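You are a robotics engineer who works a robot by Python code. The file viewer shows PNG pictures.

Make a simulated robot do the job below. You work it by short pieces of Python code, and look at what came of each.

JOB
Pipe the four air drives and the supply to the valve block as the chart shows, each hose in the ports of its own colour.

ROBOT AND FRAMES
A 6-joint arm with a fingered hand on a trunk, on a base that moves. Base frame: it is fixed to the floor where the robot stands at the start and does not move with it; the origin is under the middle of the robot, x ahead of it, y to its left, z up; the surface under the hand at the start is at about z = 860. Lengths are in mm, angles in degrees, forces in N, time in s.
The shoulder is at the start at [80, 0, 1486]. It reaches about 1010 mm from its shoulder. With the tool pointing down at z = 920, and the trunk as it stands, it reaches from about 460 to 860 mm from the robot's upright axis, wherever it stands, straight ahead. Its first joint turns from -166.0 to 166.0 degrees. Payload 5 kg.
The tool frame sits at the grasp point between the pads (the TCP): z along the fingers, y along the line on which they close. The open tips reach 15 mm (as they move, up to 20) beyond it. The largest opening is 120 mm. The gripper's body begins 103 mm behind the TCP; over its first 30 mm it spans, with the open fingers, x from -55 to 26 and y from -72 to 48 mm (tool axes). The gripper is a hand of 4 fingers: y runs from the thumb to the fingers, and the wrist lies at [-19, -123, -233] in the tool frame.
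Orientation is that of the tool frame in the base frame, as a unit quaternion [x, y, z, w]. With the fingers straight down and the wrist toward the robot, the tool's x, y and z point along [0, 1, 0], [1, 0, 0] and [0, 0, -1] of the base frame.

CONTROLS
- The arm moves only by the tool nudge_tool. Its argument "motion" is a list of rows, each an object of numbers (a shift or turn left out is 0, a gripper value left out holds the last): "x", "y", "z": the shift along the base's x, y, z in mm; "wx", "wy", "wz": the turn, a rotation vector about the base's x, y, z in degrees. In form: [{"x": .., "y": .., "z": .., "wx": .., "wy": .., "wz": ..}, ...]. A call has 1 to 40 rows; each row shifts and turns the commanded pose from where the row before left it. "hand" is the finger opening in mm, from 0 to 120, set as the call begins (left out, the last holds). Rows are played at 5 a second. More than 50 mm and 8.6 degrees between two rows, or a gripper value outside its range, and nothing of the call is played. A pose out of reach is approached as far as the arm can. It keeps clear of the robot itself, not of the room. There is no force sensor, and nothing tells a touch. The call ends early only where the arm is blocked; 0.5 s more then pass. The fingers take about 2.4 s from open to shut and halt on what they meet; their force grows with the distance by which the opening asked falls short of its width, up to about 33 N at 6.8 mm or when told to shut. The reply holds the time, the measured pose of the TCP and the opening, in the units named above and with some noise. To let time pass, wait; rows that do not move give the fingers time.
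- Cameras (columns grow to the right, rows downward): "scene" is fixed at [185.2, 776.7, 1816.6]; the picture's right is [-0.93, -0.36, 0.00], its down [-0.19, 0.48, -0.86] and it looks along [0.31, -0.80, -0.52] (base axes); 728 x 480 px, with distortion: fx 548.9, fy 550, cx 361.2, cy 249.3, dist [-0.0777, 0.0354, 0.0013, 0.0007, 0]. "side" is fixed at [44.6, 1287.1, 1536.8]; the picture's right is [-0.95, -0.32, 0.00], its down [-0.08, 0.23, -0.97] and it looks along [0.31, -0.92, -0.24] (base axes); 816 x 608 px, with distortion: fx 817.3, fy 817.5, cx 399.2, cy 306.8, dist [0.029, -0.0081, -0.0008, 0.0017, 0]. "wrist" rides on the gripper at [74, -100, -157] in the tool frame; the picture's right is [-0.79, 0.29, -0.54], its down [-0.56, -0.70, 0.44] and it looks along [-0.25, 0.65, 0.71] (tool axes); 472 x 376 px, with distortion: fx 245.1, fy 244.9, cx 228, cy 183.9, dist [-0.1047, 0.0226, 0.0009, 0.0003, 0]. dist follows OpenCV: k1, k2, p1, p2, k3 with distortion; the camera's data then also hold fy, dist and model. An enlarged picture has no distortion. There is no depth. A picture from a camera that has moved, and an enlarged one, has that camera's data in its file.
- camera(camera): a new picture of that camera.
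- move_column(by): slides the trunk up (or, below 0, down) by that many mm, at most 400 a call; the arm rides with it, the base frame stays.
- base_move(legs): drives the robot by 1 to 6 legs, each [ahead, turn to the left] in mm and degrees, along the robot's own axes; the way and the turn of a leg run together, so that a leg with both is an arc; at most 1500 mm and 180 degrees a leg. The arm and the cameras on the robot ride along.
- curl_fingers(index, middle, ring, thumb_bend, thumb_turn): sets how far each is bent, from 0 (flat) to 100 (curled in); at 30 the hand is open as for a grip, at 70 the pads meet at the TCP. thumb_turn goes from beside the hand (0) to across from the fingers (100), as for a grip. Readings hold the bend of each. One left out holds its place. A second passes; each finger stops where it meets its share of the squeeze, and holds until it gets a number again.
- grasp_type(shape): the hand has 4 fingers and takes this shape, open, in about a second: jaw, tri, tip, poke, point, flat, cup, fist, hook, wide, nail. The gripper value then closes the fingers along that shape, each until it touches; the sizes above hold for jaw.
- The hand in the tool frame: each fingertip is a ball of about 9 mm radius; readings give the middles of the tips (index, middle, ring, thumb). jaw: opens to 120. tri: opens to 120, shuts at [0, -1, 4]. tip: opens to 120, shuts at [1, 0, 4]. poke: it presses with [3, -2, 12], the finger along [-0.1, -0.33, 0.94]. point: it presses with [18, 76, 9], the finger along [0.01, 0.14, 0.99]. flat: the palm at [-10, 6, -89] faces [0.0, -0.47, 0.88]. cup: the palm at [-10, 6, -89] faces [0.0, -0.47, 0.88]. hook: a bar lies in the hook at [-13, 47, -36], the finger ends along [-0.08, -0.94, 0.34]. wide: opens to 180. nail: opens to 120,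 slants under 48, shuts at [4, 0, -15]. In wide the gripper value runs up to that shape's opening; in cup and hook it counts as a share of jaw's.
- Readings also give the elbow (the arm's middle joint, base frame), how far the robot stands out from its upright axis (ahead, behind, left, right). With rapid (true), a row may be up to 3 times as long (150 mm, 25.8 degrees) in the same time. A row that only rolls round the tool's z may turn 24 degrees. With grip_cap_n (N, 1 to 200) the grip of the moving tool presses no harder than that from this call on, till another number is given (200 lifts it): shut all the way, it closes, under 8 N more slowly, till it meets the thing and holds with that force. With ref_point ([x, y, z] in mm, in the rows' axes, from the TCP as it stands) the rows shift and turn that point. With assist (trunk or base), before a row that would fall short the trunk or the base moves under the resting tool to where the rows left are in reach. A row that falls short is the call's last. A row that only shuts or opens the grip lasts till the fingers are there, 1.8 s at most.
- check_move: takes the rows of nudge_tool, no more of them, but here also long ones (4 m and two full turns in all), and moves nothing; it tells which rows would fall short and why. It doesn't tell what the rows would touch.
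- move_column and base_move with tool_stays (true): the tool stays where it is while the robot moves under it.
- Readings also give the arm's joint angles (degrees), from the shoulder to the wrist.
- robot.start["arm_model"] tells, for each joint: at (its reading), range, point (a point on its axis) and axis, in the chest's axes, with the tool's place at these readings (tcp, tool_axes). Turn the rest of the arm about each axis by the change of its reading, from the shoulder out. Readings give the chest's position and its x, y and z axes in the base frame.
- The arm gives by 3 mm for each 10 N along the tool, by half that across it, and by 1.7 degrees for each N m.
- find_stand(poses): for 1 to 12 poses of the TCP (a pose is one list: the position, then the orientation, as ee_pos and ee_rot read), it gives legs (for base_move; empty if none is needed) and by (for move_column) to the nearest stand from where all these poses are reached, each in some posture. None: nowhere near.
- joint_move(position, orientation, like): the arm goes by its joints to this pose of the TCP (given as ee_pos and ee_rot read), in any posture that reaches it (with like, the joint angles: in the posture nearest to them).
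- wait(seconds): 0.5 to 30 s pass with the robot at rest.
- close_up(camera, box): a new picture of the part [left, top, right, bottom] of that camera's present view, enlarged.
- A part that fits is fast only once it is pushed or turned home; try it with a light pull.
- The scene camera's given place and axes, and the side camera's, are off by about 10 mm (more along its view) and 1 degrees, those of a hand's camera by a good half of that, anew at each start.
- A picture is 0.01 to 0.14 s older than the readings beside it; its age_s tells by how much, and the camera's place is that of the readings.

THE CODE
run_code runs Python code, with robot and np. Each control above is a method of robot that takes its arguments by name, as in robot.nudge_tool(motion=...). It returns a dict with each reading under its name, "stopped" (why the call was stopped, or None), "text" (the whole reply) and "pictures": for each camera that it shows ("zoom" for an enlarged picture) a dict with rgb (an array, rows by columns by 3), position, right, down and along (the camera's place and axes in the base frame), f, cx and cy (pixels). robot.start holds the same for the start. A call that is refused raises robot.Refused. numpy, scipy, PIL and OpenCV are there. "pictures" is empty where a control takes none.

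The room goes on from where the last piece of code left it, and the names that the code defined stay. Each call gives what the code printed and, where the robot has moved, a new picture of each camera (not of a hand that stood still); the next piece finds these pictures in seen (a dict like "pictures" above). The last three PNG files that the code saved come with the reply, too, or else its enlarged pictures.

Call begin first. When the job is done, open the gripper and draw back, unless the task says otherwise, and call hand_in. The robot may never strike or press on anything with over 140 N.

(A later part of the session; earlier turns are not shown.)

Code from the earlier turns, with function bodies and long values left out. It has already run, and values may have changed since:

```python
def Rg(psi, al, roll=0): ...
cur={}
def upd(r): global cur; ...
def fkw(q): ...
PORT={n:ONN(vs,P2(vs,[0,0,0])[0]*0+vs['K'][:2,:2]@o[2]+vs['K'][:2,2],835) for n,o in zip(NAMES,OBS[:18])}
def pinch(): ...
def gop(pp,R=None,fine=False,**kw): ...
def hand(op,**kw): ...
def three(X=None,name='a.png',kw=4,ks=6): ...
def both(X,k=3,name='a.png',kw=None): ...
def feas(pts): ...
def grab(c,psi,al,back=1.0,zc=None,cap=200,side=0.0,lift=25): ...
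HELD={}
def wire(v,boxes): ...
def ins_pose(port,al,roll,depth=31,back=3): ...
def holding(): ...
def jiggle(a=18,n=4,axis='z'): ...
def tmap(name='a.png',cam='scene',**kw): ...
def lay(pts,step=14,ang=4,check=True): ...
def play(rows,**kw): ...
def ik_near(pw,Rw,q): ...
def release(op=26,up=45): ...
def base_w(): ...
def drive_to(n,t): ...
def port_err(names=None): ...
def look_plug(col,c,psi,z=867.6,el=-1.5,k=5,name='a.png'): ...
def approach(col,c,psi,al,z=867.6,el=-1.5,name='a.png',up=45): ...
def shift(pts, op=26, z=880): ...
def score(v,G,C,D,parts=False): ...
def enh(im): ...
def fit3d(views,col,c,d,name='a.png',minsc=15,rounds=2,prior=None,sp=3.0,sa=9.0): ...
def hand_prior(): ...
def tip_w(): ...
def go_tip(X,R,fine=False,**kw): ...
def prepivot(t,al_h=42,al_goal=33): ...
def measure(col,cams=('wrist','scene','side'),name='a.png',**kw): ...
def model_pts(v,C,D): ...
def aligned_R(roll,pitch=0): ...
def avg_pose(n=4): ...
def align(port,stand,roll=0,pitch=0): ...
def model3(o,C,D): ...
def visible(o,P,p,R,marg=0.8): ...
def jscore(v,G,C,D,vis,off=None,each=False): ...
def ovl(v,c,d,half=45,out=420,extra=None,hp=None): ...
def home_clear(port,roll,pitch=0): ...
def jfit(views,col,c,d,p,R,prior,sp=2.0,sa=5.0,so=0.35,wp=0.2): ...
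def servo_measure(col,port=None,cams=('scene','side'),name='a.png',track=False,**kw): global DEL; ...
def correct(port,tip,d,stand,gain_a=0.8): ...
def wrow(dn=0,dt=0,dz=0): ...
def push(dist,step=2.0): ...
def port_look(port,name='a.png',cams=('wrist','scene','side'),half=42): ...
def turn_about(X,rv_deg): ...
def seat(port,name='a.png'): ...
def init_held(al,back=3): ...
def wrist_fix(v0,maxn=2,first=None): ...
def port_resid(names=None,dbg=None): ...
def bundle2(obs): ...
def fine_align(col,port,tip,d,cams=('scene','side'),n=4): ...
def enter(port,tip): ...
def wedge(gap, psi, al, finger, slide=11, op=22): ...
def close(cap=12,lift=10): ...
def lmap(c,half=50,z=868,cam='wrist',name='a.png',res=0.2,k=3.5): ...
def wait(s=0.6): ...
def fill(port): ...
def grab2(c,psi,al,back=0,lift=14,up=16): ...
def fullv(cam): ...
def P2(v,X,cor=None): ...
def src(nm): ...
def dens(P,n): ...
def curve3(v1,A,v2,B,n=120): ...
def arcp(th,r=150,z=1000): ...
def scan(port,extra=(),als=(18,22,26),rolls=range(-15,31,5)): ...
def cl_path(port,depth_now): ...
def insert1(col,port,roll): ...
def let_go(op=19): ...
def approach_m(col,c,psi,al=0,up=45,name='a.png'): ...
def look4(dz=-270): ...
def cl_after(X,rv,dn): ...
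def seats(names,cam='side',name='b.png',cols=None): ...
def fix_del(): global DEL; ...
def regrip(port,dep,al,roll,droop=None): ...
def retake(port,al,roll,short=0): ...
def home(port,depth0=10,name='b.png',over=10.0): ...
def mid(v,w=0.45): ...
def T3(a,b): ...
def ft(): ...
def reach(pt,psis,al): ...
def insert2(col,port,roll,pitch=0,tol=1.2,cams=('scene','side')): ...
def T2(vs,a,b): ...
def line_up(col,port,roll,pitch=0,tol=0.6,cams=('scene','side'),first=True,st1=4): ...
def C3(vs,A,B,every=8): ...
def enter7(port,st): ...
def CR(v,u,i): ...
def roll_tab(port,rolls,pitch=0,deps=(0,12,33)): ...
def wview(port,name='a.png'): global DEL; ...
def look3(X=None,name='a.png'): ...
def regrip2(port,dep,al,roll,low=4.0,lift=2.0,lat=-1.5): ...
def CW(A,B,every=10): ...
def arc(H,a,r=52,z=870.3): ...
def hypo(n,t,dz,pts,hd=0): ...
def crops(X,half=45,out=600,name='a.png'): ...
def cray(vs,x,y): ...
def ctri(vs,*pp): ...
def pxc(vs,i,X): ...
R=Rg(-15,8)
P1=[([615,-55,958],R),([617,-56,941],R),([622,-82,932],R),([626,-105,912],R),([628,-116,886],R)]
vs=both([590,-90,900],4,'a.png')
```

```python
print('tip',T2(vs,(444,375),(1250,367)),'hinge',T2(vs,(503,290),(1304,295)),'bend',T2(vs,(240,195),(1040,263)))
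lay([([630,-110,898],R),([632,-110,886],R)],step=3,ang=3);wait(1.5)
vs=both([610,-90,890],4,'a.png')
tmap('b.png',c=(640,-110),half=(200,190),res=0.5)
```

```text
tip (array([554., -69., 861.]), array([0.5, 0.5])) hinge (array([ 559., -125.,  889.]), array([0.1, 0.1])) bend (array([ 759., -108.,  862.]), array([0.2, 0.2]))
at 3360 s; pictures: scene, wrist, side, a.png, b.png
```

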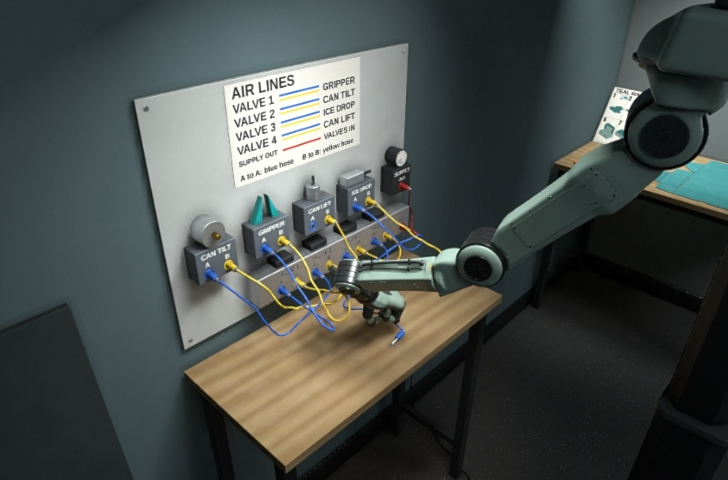

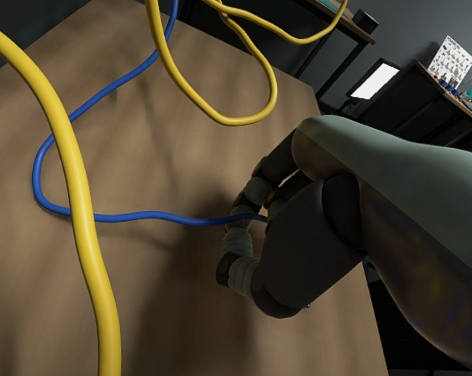

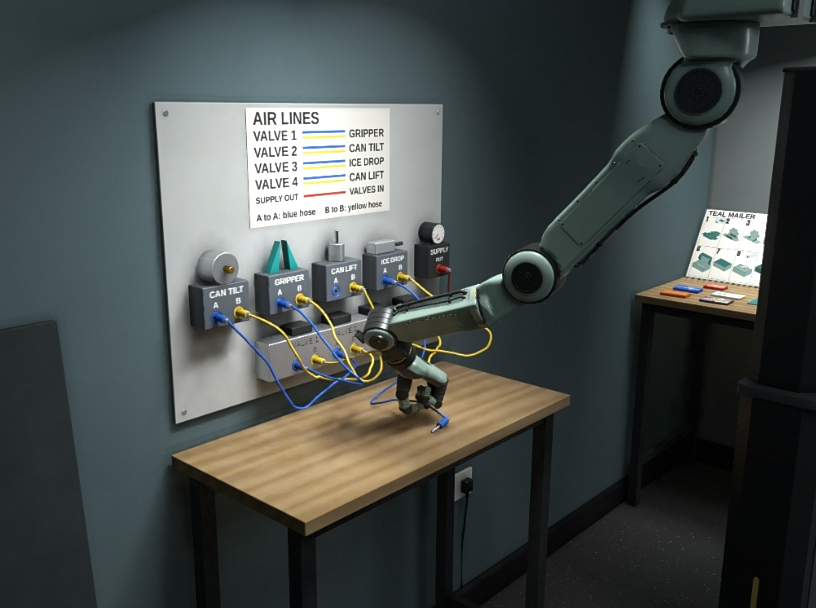

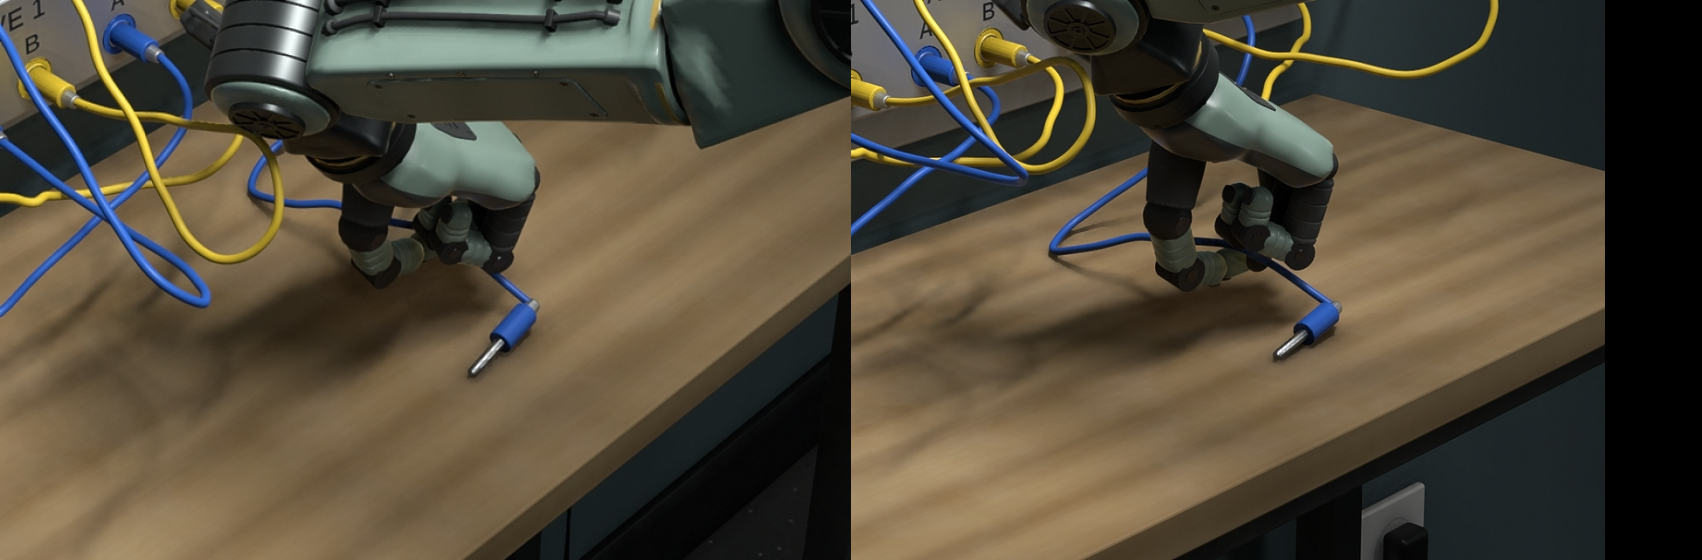

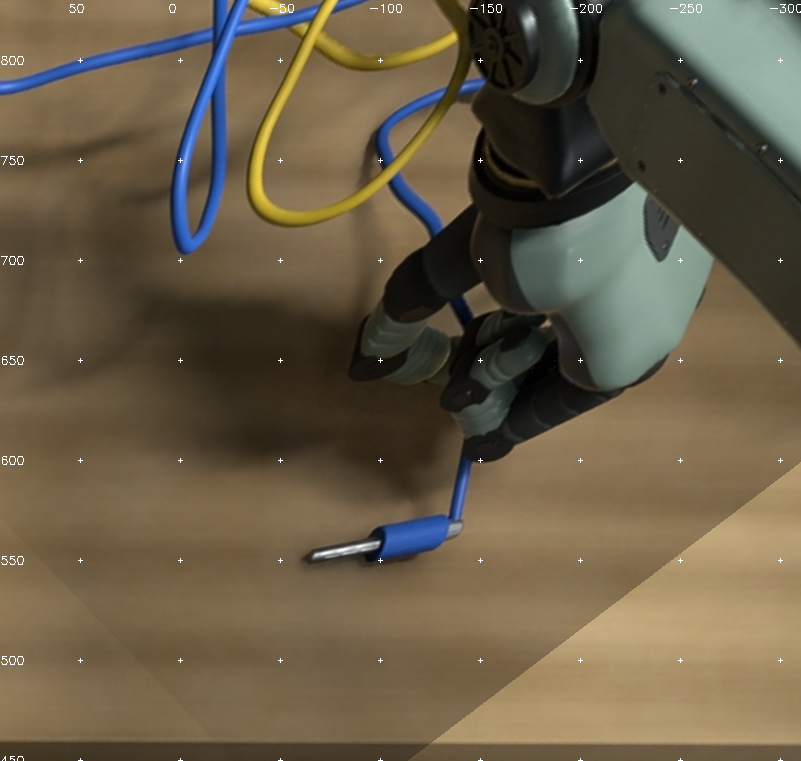

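```python
lay([([632,-116,878],R)],step=3,ang=3);wait(0.6)
hand(34,grip_cap_n=200);wait(1.0)
tmap('c.png',c=(640,-110),half=(200,190),res=0.7)
lay([([626,-114,900],R),([612,-118,945],R)],step=6,ang=3)
gop([520,-160,990],Rg(20,10),step=14);gop([500,-200,990],Rg(70,8))
wait(1.0)
tmap('b.png',c=(640,-110),half=(200,190),res=0.5)
vs=both([630,-110,890],4,'a.png')
```

```text
opening 33.5 [3.7, 27.7, -14.4] [3.3, -27.0, -16.5]
at 3373 s; pictures: scene, wrist, side, c.png, b.png, a.png
```

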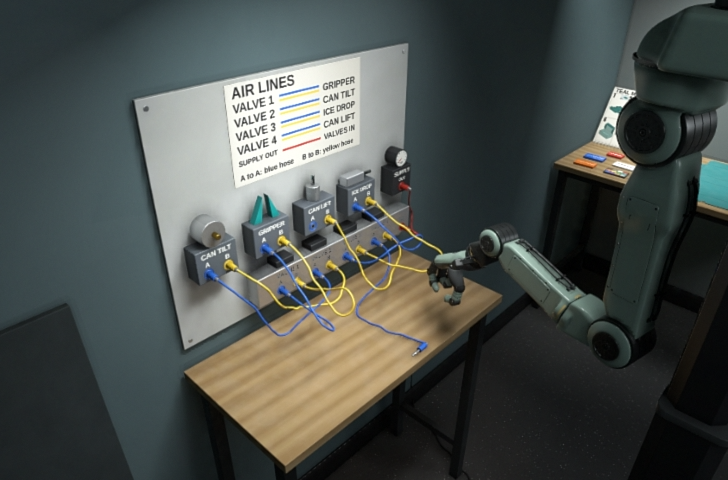

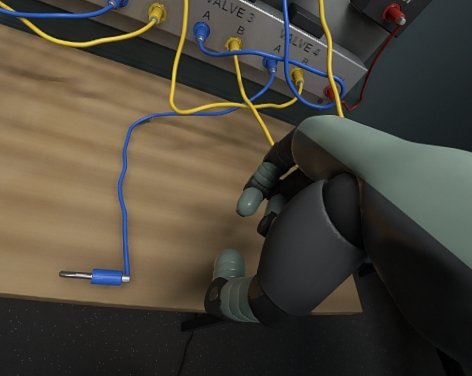

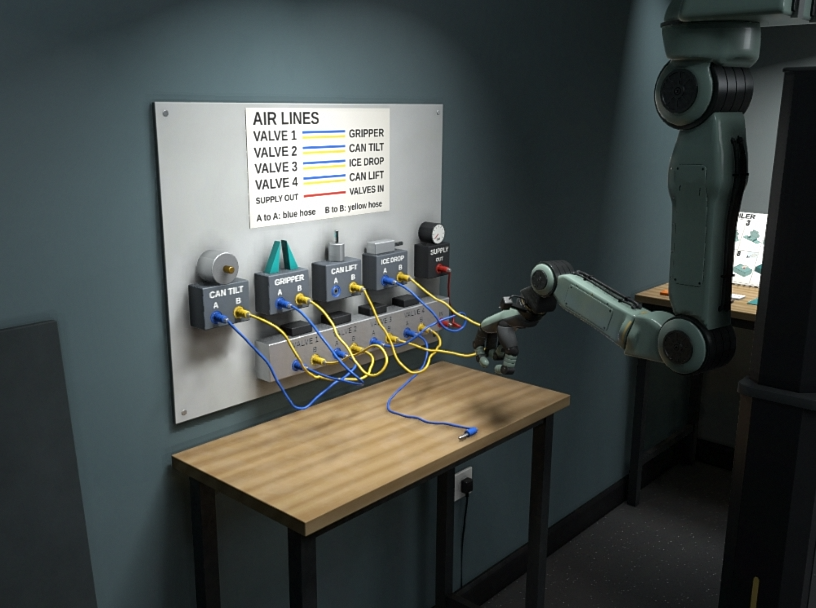

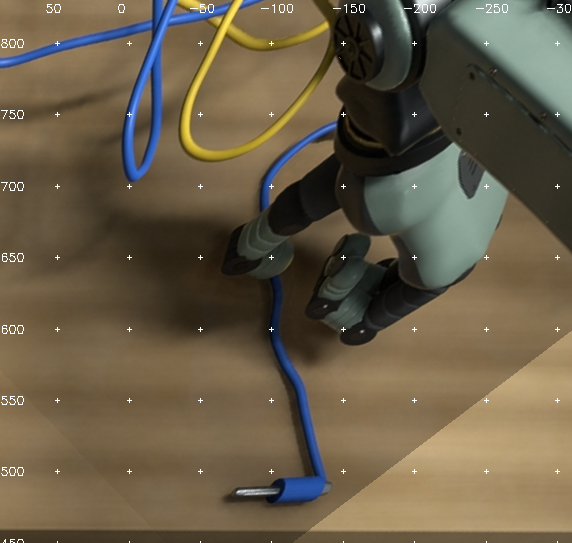

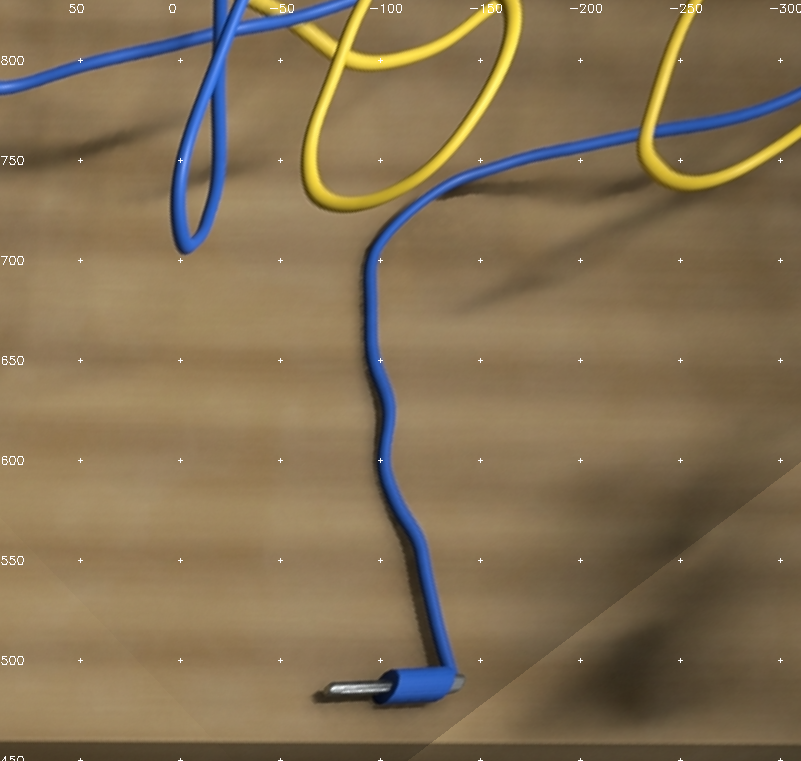

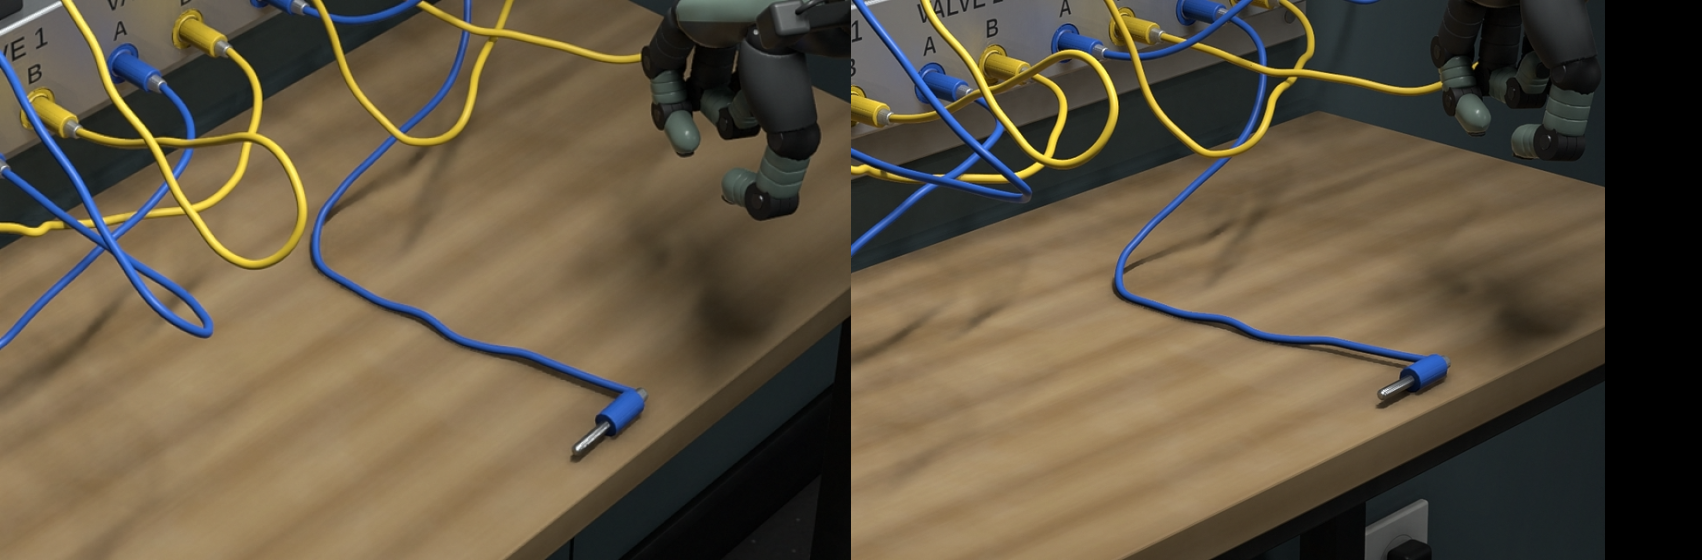

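```python
col='b';p_='liftA'
hand(24,grip_cap_n=200)
R=Rg(93,20)
feas([([489,-149,913],R),([487,-120,869.6],R)])
c,psi=approach(col,[487,-117],93,20,up=42)
lmap([495,-117],half=55,name='b.png',res=0.2,k=2.5)
```

```text
opening 22.7 [3.5, 21.5, -14.0] [3.4, -21.3, -16.0]
[ 489 -149  913] margin 8 jump 7 [ 21.  -8.   0.  97.  33. -63. -25.] (55.8, 'rPIP', 'table')
[ 487. -120.  870.] margin 10 jump 4 [ 16.  -8.   0.  90.  34. -54. -25.] (12.4, 'rPIP', 'table')
plug [ 487.1 -115.9  867.6   92.    -1.5] err 0.16
at 3377 s; pictures: scene, wrist, side, a.png, b.png
```

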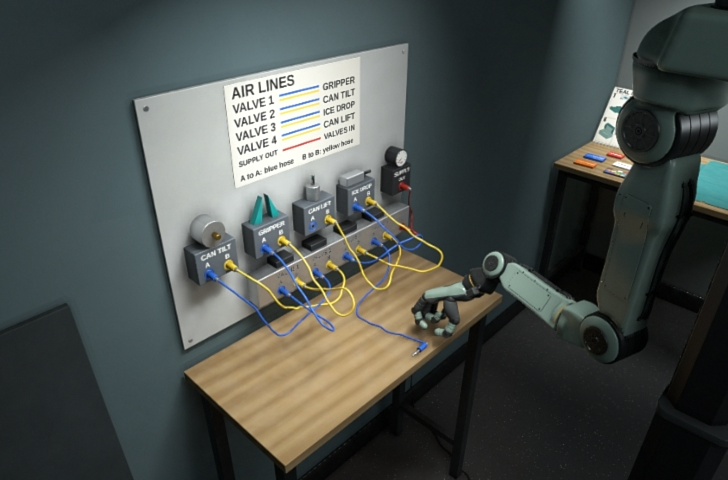

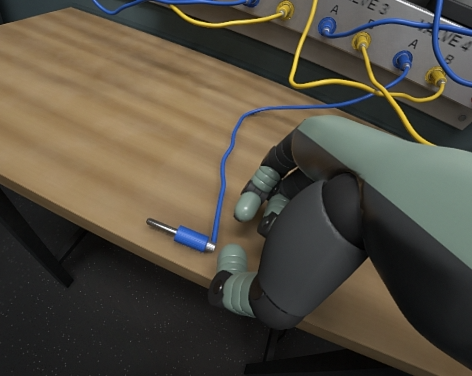

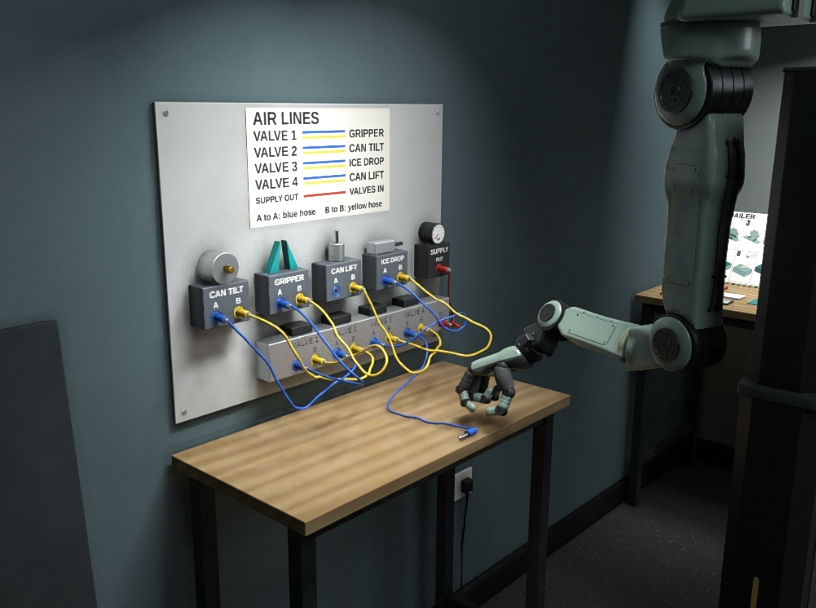

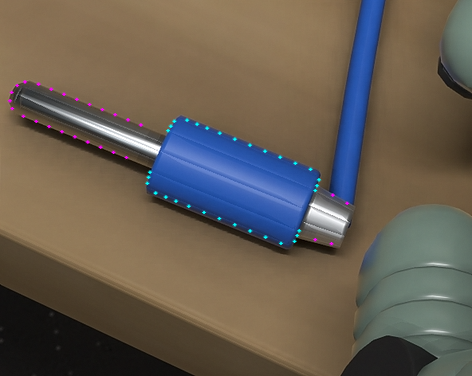

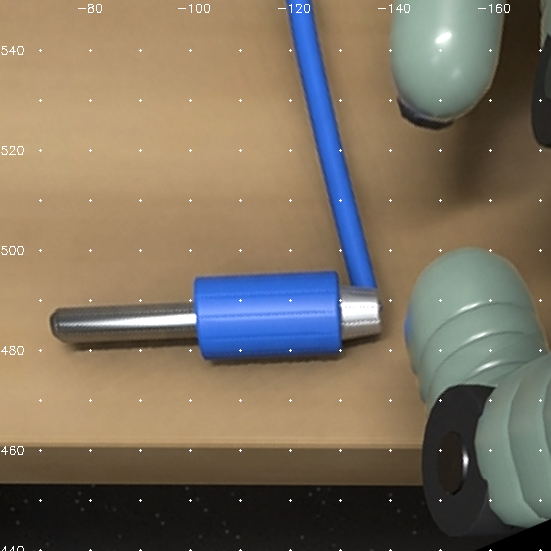

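```python
grab(c,psi,20,back=-0.5,lift=22,zc=869.6,side=-1.0);init_held(20,back=-0.5)
three(name='a.png')
```

```text
down [ 1.2 -0.4  1.7]
closed 7.0 [5.2, 10.7, -15.3] [1.9, -15.9, -16.8]
lifted 7.1 [5.2, 10.7, -15.3] [1.9, -15.9, -16.8]
at 3386 s; pictures: scene, wrist, side, a.png
```

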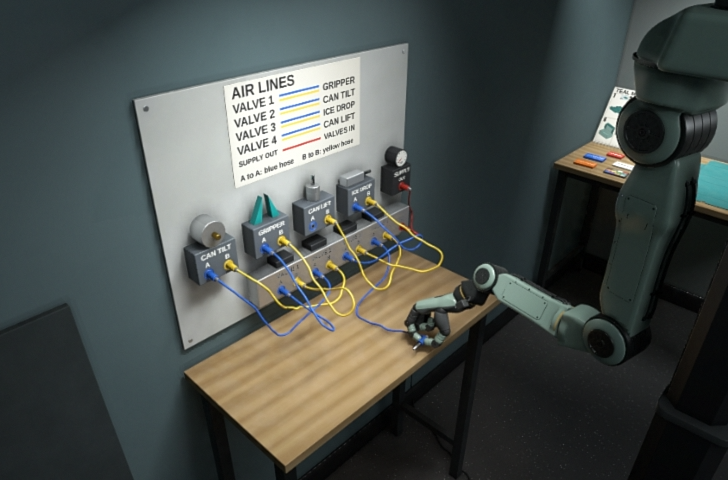

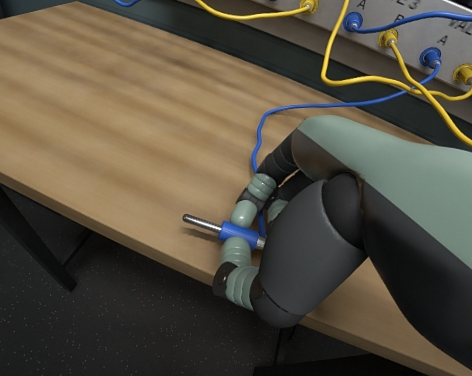

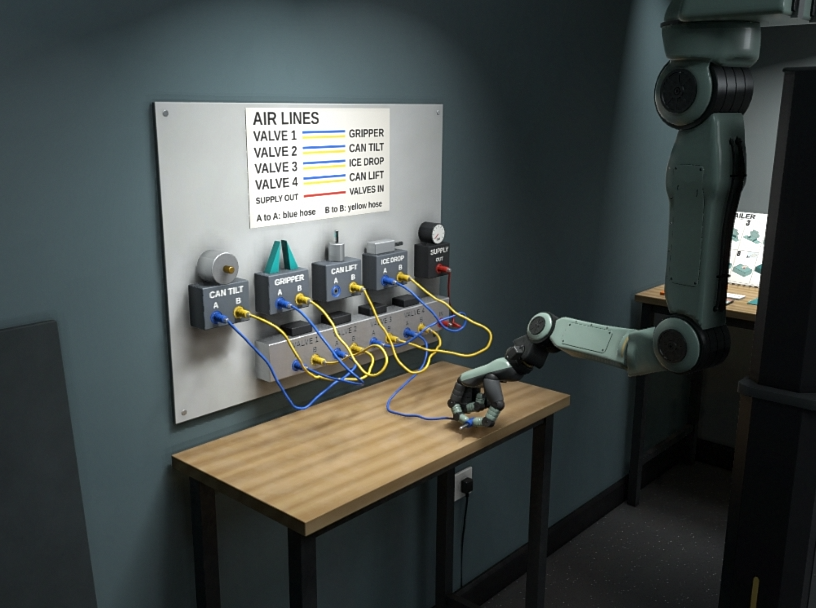

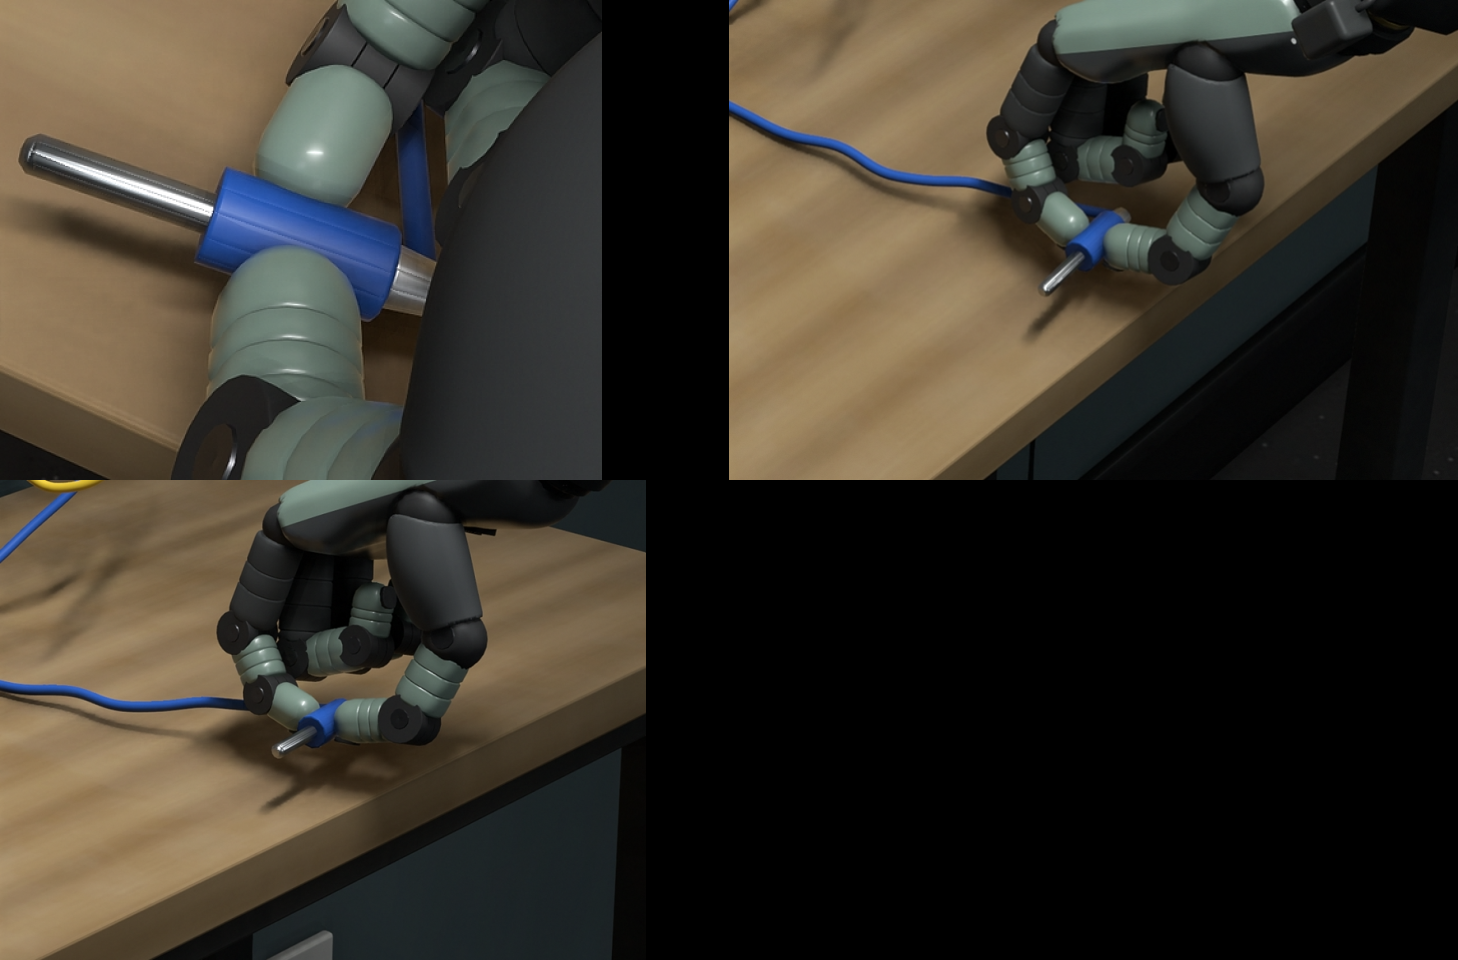

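```python
P1=[([492,-80,950],Rg(92,18)),([505,-55,1030],Rg(80,16)),([550,-55,1100],Rg(50,18)),([620,-40,1130],Rg(22,24))]
feas(P1)
lay(P1,step=8,ang=3);wait(0.5);print(cur['opening'])
vs=both([680,-130,1000],3,'a.png')
```

```text
[492 -80 950] margin 8 jump 4 [  8. -10.   0. 106.  22. -62.  -7.] (54.0, 'rPIP', 'table')
[ 505  -55 1030] margin 7 jump 10 [ -3. -10.   0. 120.   4. -71.  20.] (121.7, 'rPIP', 'table')
[ 550  -55 1100] margin 9 jump 7 [-15.  -1.   0. 123. -21. -87.  56.] (179.5, 'iPIP', 'plugliftB')
[ 620  -40 1130] margin 18 jump 6 [-22.  13.   0. 109. -38. -97.  86.] (138.4, 'iPIP', 'plugliftB')
7.1
at 3396 s; pictures: scene, wrist, side, a.png
```

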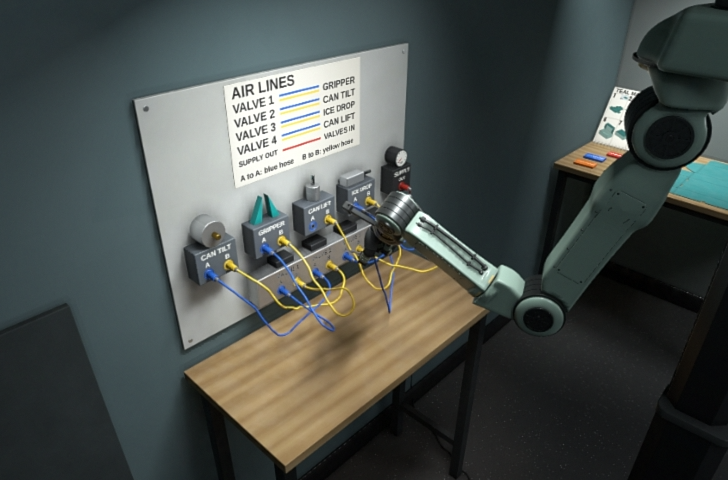

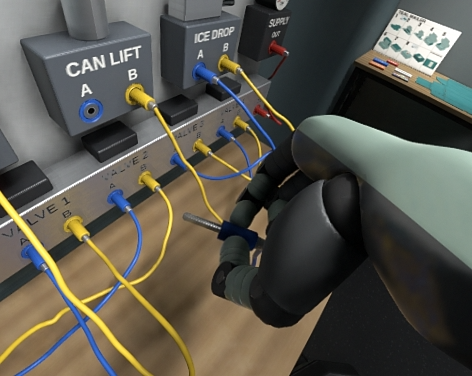

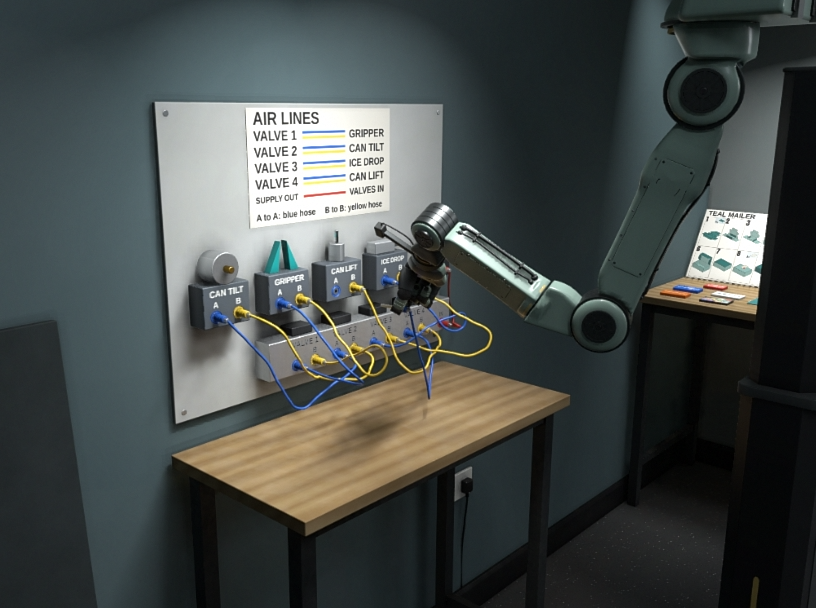

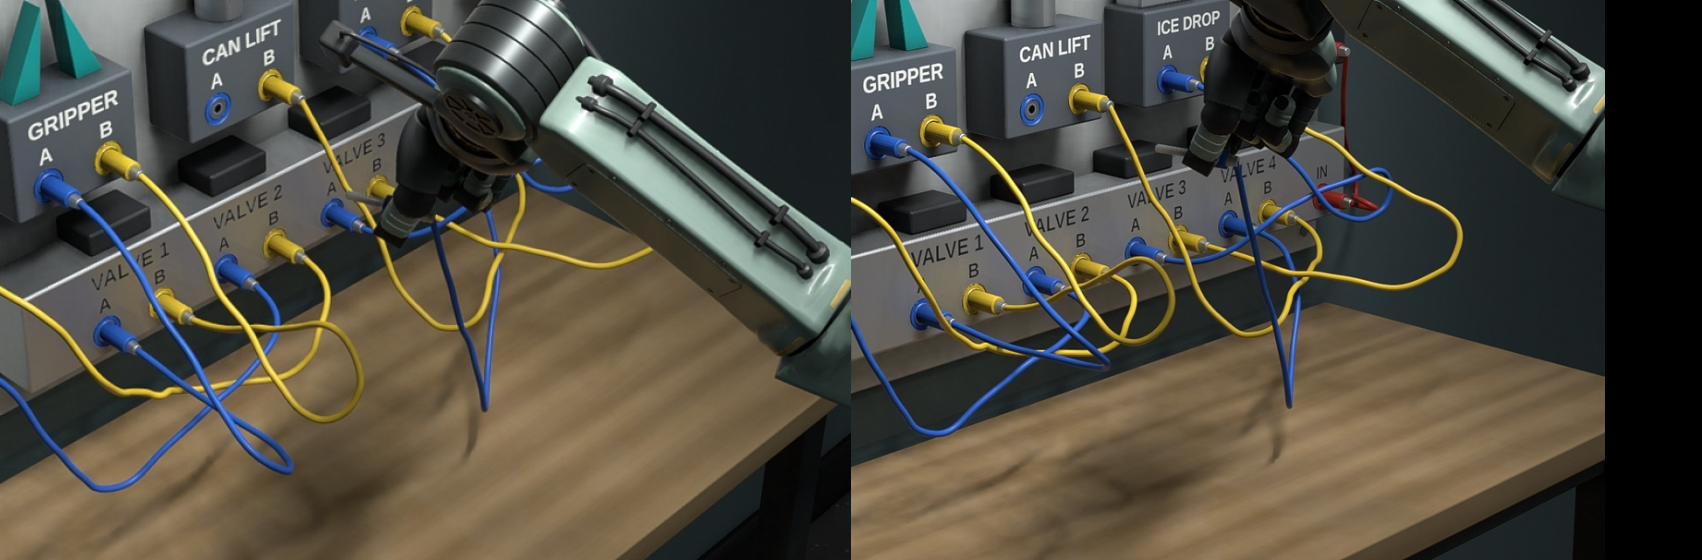

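```python
go_tip(PORT[p_]+[-55,20,0],Rg(15,26,0),step=7);wait(1.0)
servo_measure(col,p_,sp=2.0,sa=5)
roll_tab(p_,[-5,0,5,10,15],deps=(0,10,18))
both([700,-130,1000],3,'b.png')
```

```text
del [-0.4 -0.3 -0.1] ['liftA'] [('wr', 59, 0.48), ('sc', 32, 0.6), ('si', 37, 0.55)] off [-1.8 -1.8  0.8] al 19.7 yaw -1.7
  tip-port [-54.8  21.2   2.1] dir t 16.7 z 6.3
-5 [(22.9, 'cam-111', 'griptop'), (14.4, 'cam-111', 'griptop'), (8.8, 'cam-111', 'griptop')]
0 [(22.0, 'iPIP', 'plugliftB'), (18.1, 'iPIP', 'plugliftB'), (17.4, 'iPIP', 'plugliftB')]
5 [(17.7, 'iPIP', 'plugliftB'), (13.1, 'iPIP', 'plugliftB'), (12.2, 'iPIP', 'plugliftB')]
10 [(13.7, 'iPIP', 'plugliftB'), (8.1, 'iPIP', 'plugliftB'), (6.9, 'iPIP', 'plugliftB')]
15 [(10.3, 'iPIP', 'plugliftB'), (3.5, 'iPIP', 'plugliftB'), (1.8, 'iPIP', 'plugliftB')]
at 3400 s; pictures: scene, wrist, side, a.png, b.png
```

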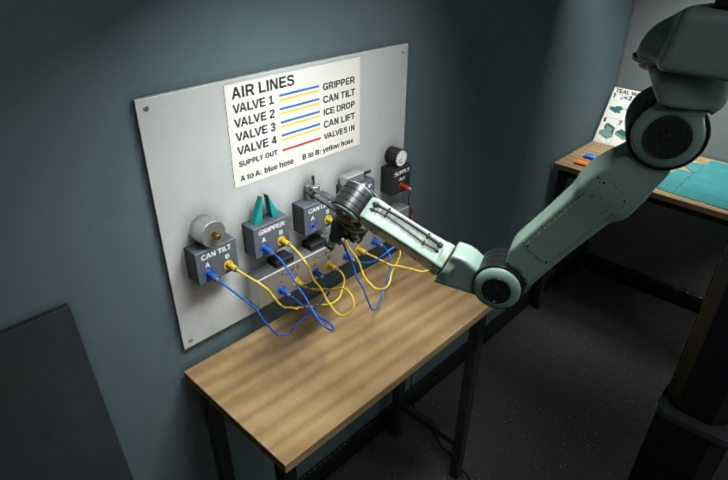

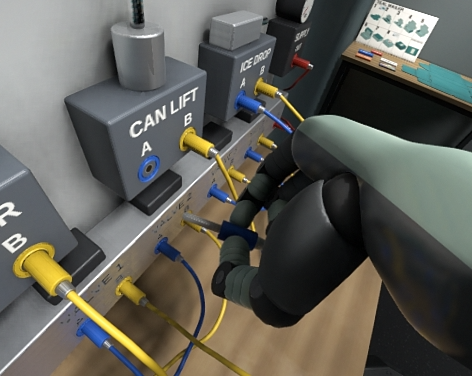

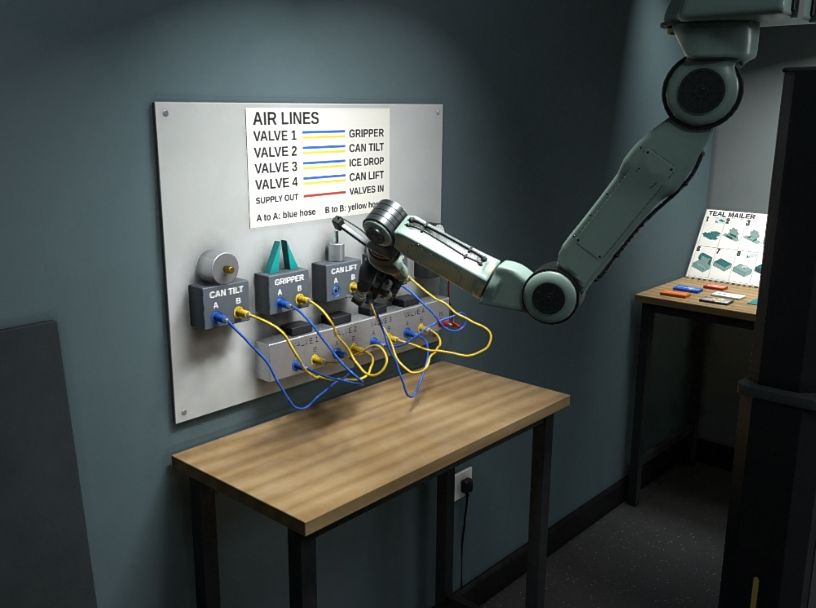

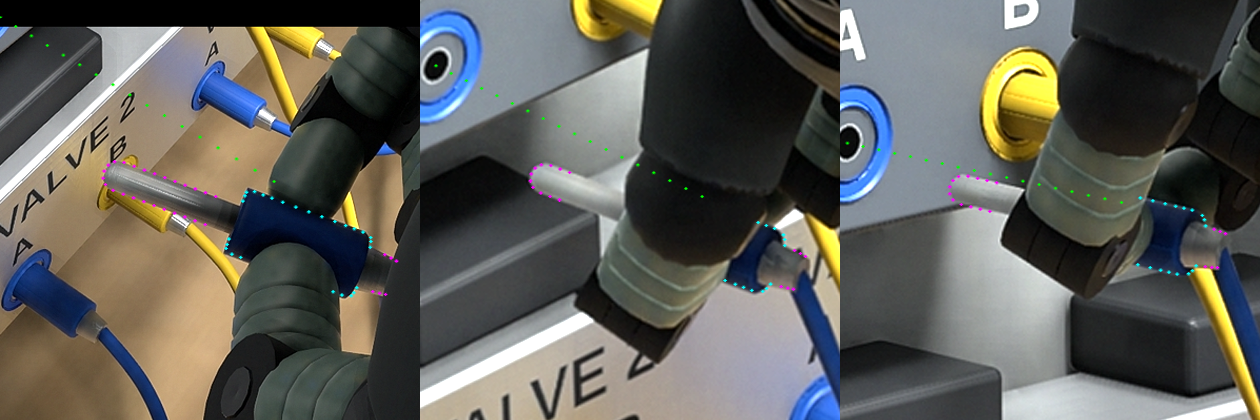

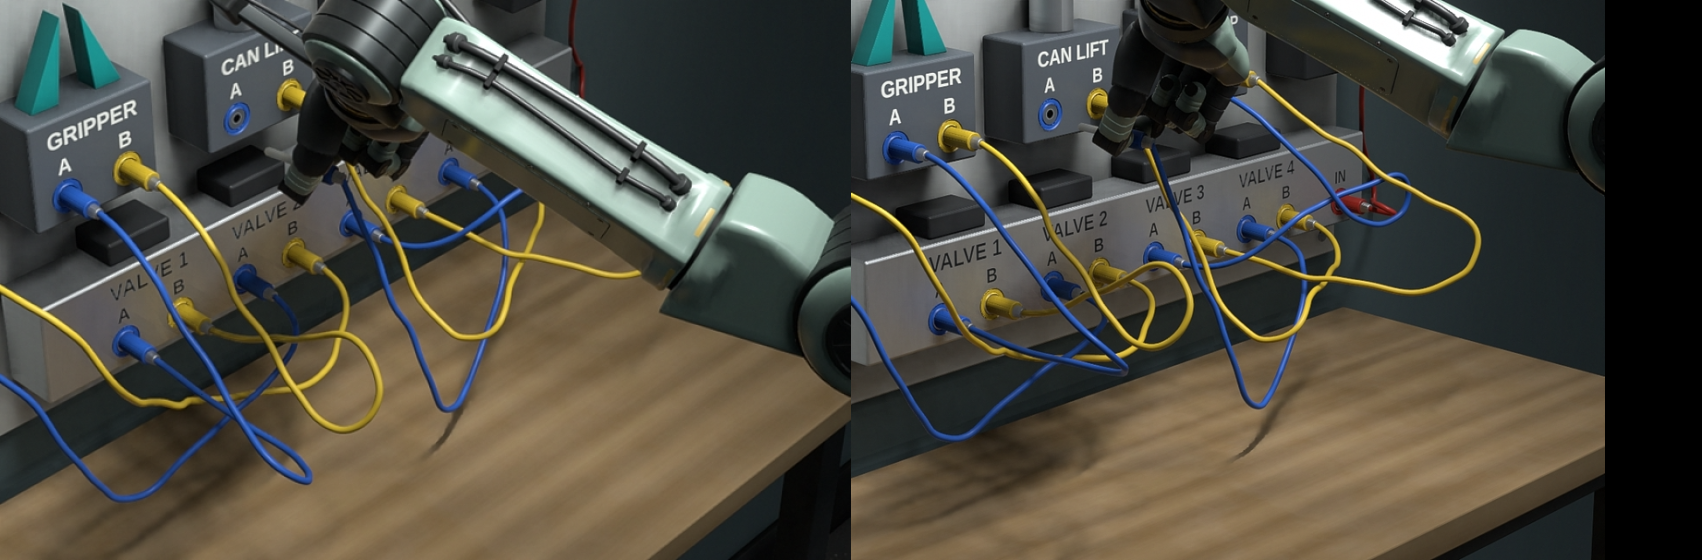

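```python
_jfit=jfit;H0=dict(c=HELD['c'].copy(),d=HELD['d'].copy())
def jfit(views,col,c,d,p,R,prior,**kw):
    def pr(C,D):
        return np.concatenate([((C-p)@R-H0['c'])/np.array([2.0,1.0,1.0]),(D@R-H0['d'])/0.025],1)
    return _jfit(views,col,c,d,p,R,pr,**kw)
roll=1
go_tip(PORT[p_]+[-35,3,0],aligned_R(roll,0),step=6,ang=3);wait(1.0)
servo_measure(col,p_,track=True,name='b.png')
ok,st=line_up(col,p_,roll,0)
```

```text
del [ 0.2  1.1 -0.6] ['liftA'] [('wr', 59, 0.5), ('sc', 33, 0.35), ('si', 30, 0.25)] off [-1.1 -0.3  1.2] al 20.2 yaw -2.4
  tip-port [-35.3   4.2  -0.3] dir t 0.6 z -0.6
del [ 0.1  0.3 -0.1] ['liftA'] [('wr', 58, 0.52), ('sc', 32, 0.37), ('si', 27, 0.28)] off [-0.6 -1.9  1.9] al 20.8 yaw -2.7
  tip-port [-13.3   1.5  -1.2] dir t 0.4 z -0.6
del [ 0.4  0.2 -0. ] ['liftA'] [('wr', 59, 0.46), ('sc', 33, 0.29), ('si', 28, 0.25)] off [-1.4 -1.4  2.1] al 21.0 yaw -2.4
  tip-port [-8.3  0.2  0.7] dir t -0.4 z -0.3
del [ 0.4  0.2 -0. ] [] [('wr', 59, 0.46), ('sc', 33, 0.32), ('si', 28, 0.25)] off [-0.6 -1.5  2. ] al 20.5 yaw -1.4
  tip-port [-3.2 -0.9  0.3] dir t -1.3 z 0.1
del [ 0.4  0.2 -0. ] [] [('wr', 58, 0.5), ('sc', 33, 0.3), ('si', 28, 0.32)] off [-0.6 -1.6  2. ] al 20.8 yaw -1.0
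  tip-port [-3.1 -1.   0.1] dir t -1.7 z -0.2
del [ 0.4  0.2 -0. ] [] [('wr', 60, 0.51), ('sc', 34, 0.34), ('si', 30, 0.25)] off [ 0.2 -0.9  0.8] al 20.6 yaw -1.1
  tip-port [-3.9 -0.9 -0.5] dir t -1.6 z -0.0
del [ 0.4  0.2 -0. ] [] [('wr', 60, 0.45), ('sc', 34, 0.35), ('si', 30, 0.23)] off [-0.7 -0.1  1. ] al 20.5 yaw -0.9
  tip-port [-4.7 -0.6 -0.2] dir t -1.8 z 0.1
True 7.1 [(10, (17.2, 'iPIP', 'plugliftB')), (20, (15.7, 'iPIP', 'plugliftB')), (30, (15.7, 'iPIP', 'plugliftB')), (33, (13.2, 'iPIP', 'lift'))]
at 3413 s; pictures: scene, wrist, side, b.png, a.png
```

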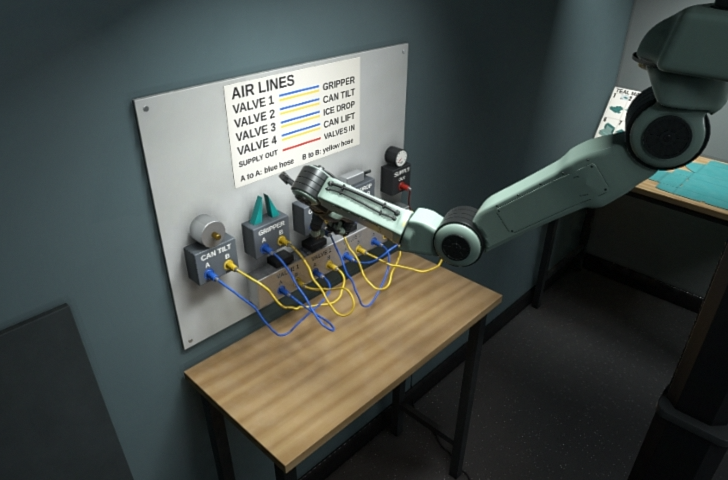

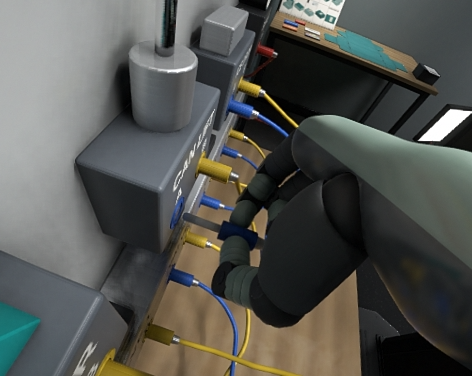

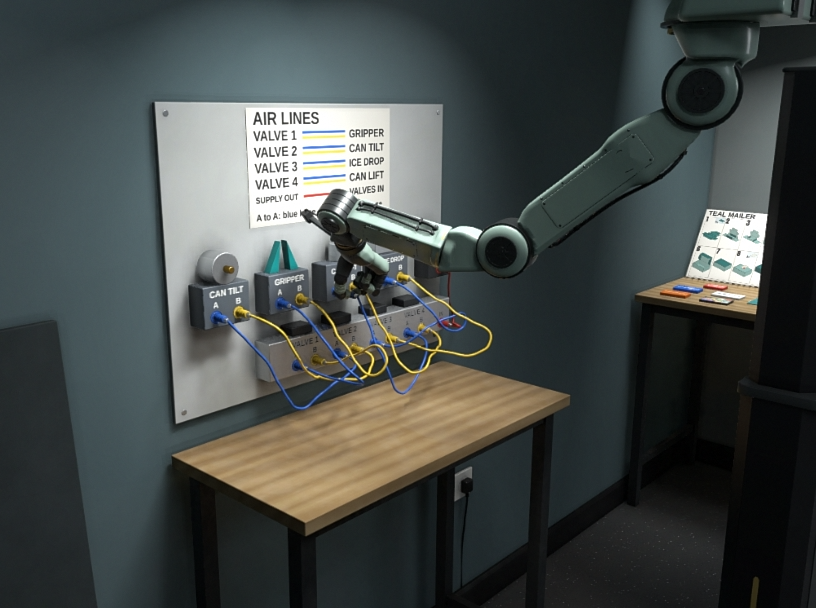

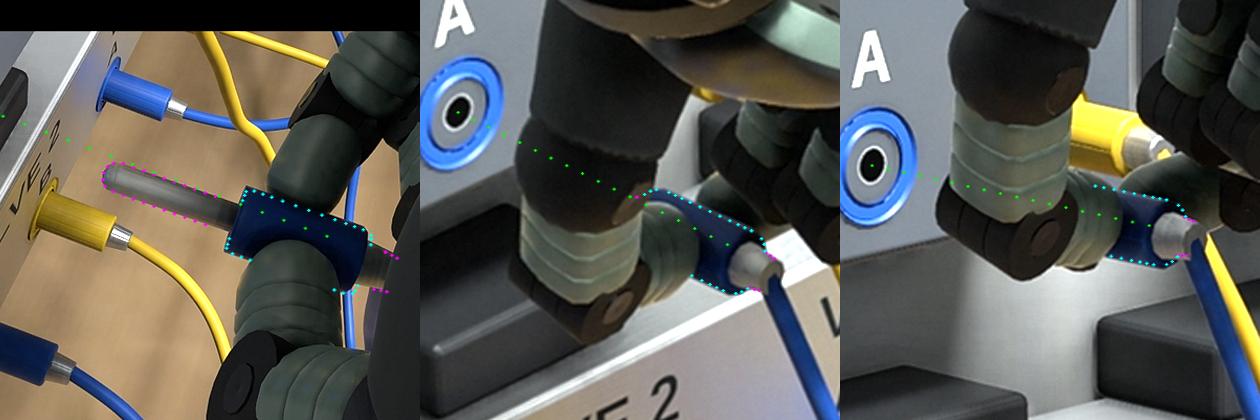

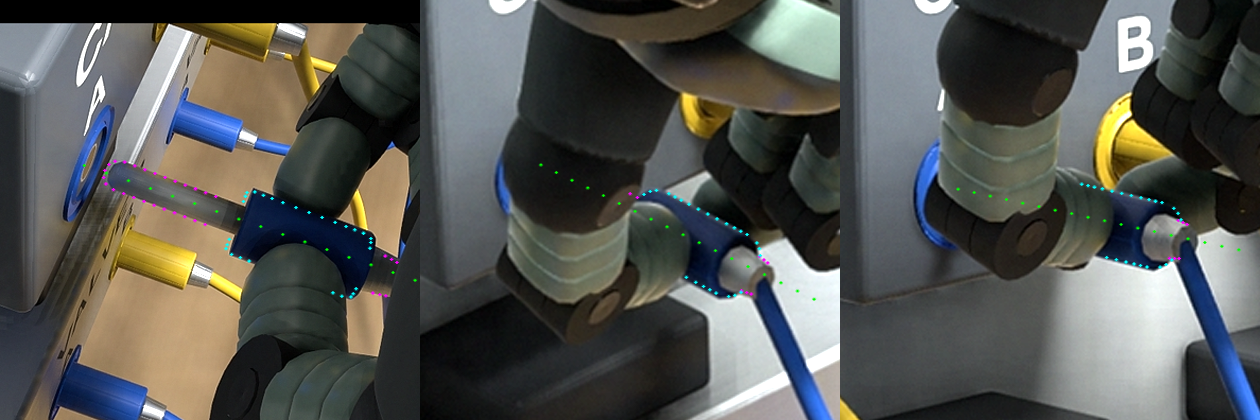

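```python
play([wrow(0,0.3,0),{}]);dep=enter7(p_,st)
```

```text
push 11.703064426454375 moved [12.  -1.3 -0.2] rot [-0.   0.1  0. ] 7.1 [5.2, 10.7, -15.3] [3.4, -16.5, -17.2]
depth 7.3243855309408445
at 3415 s; pictures: scene, wrist, side, a.png
```

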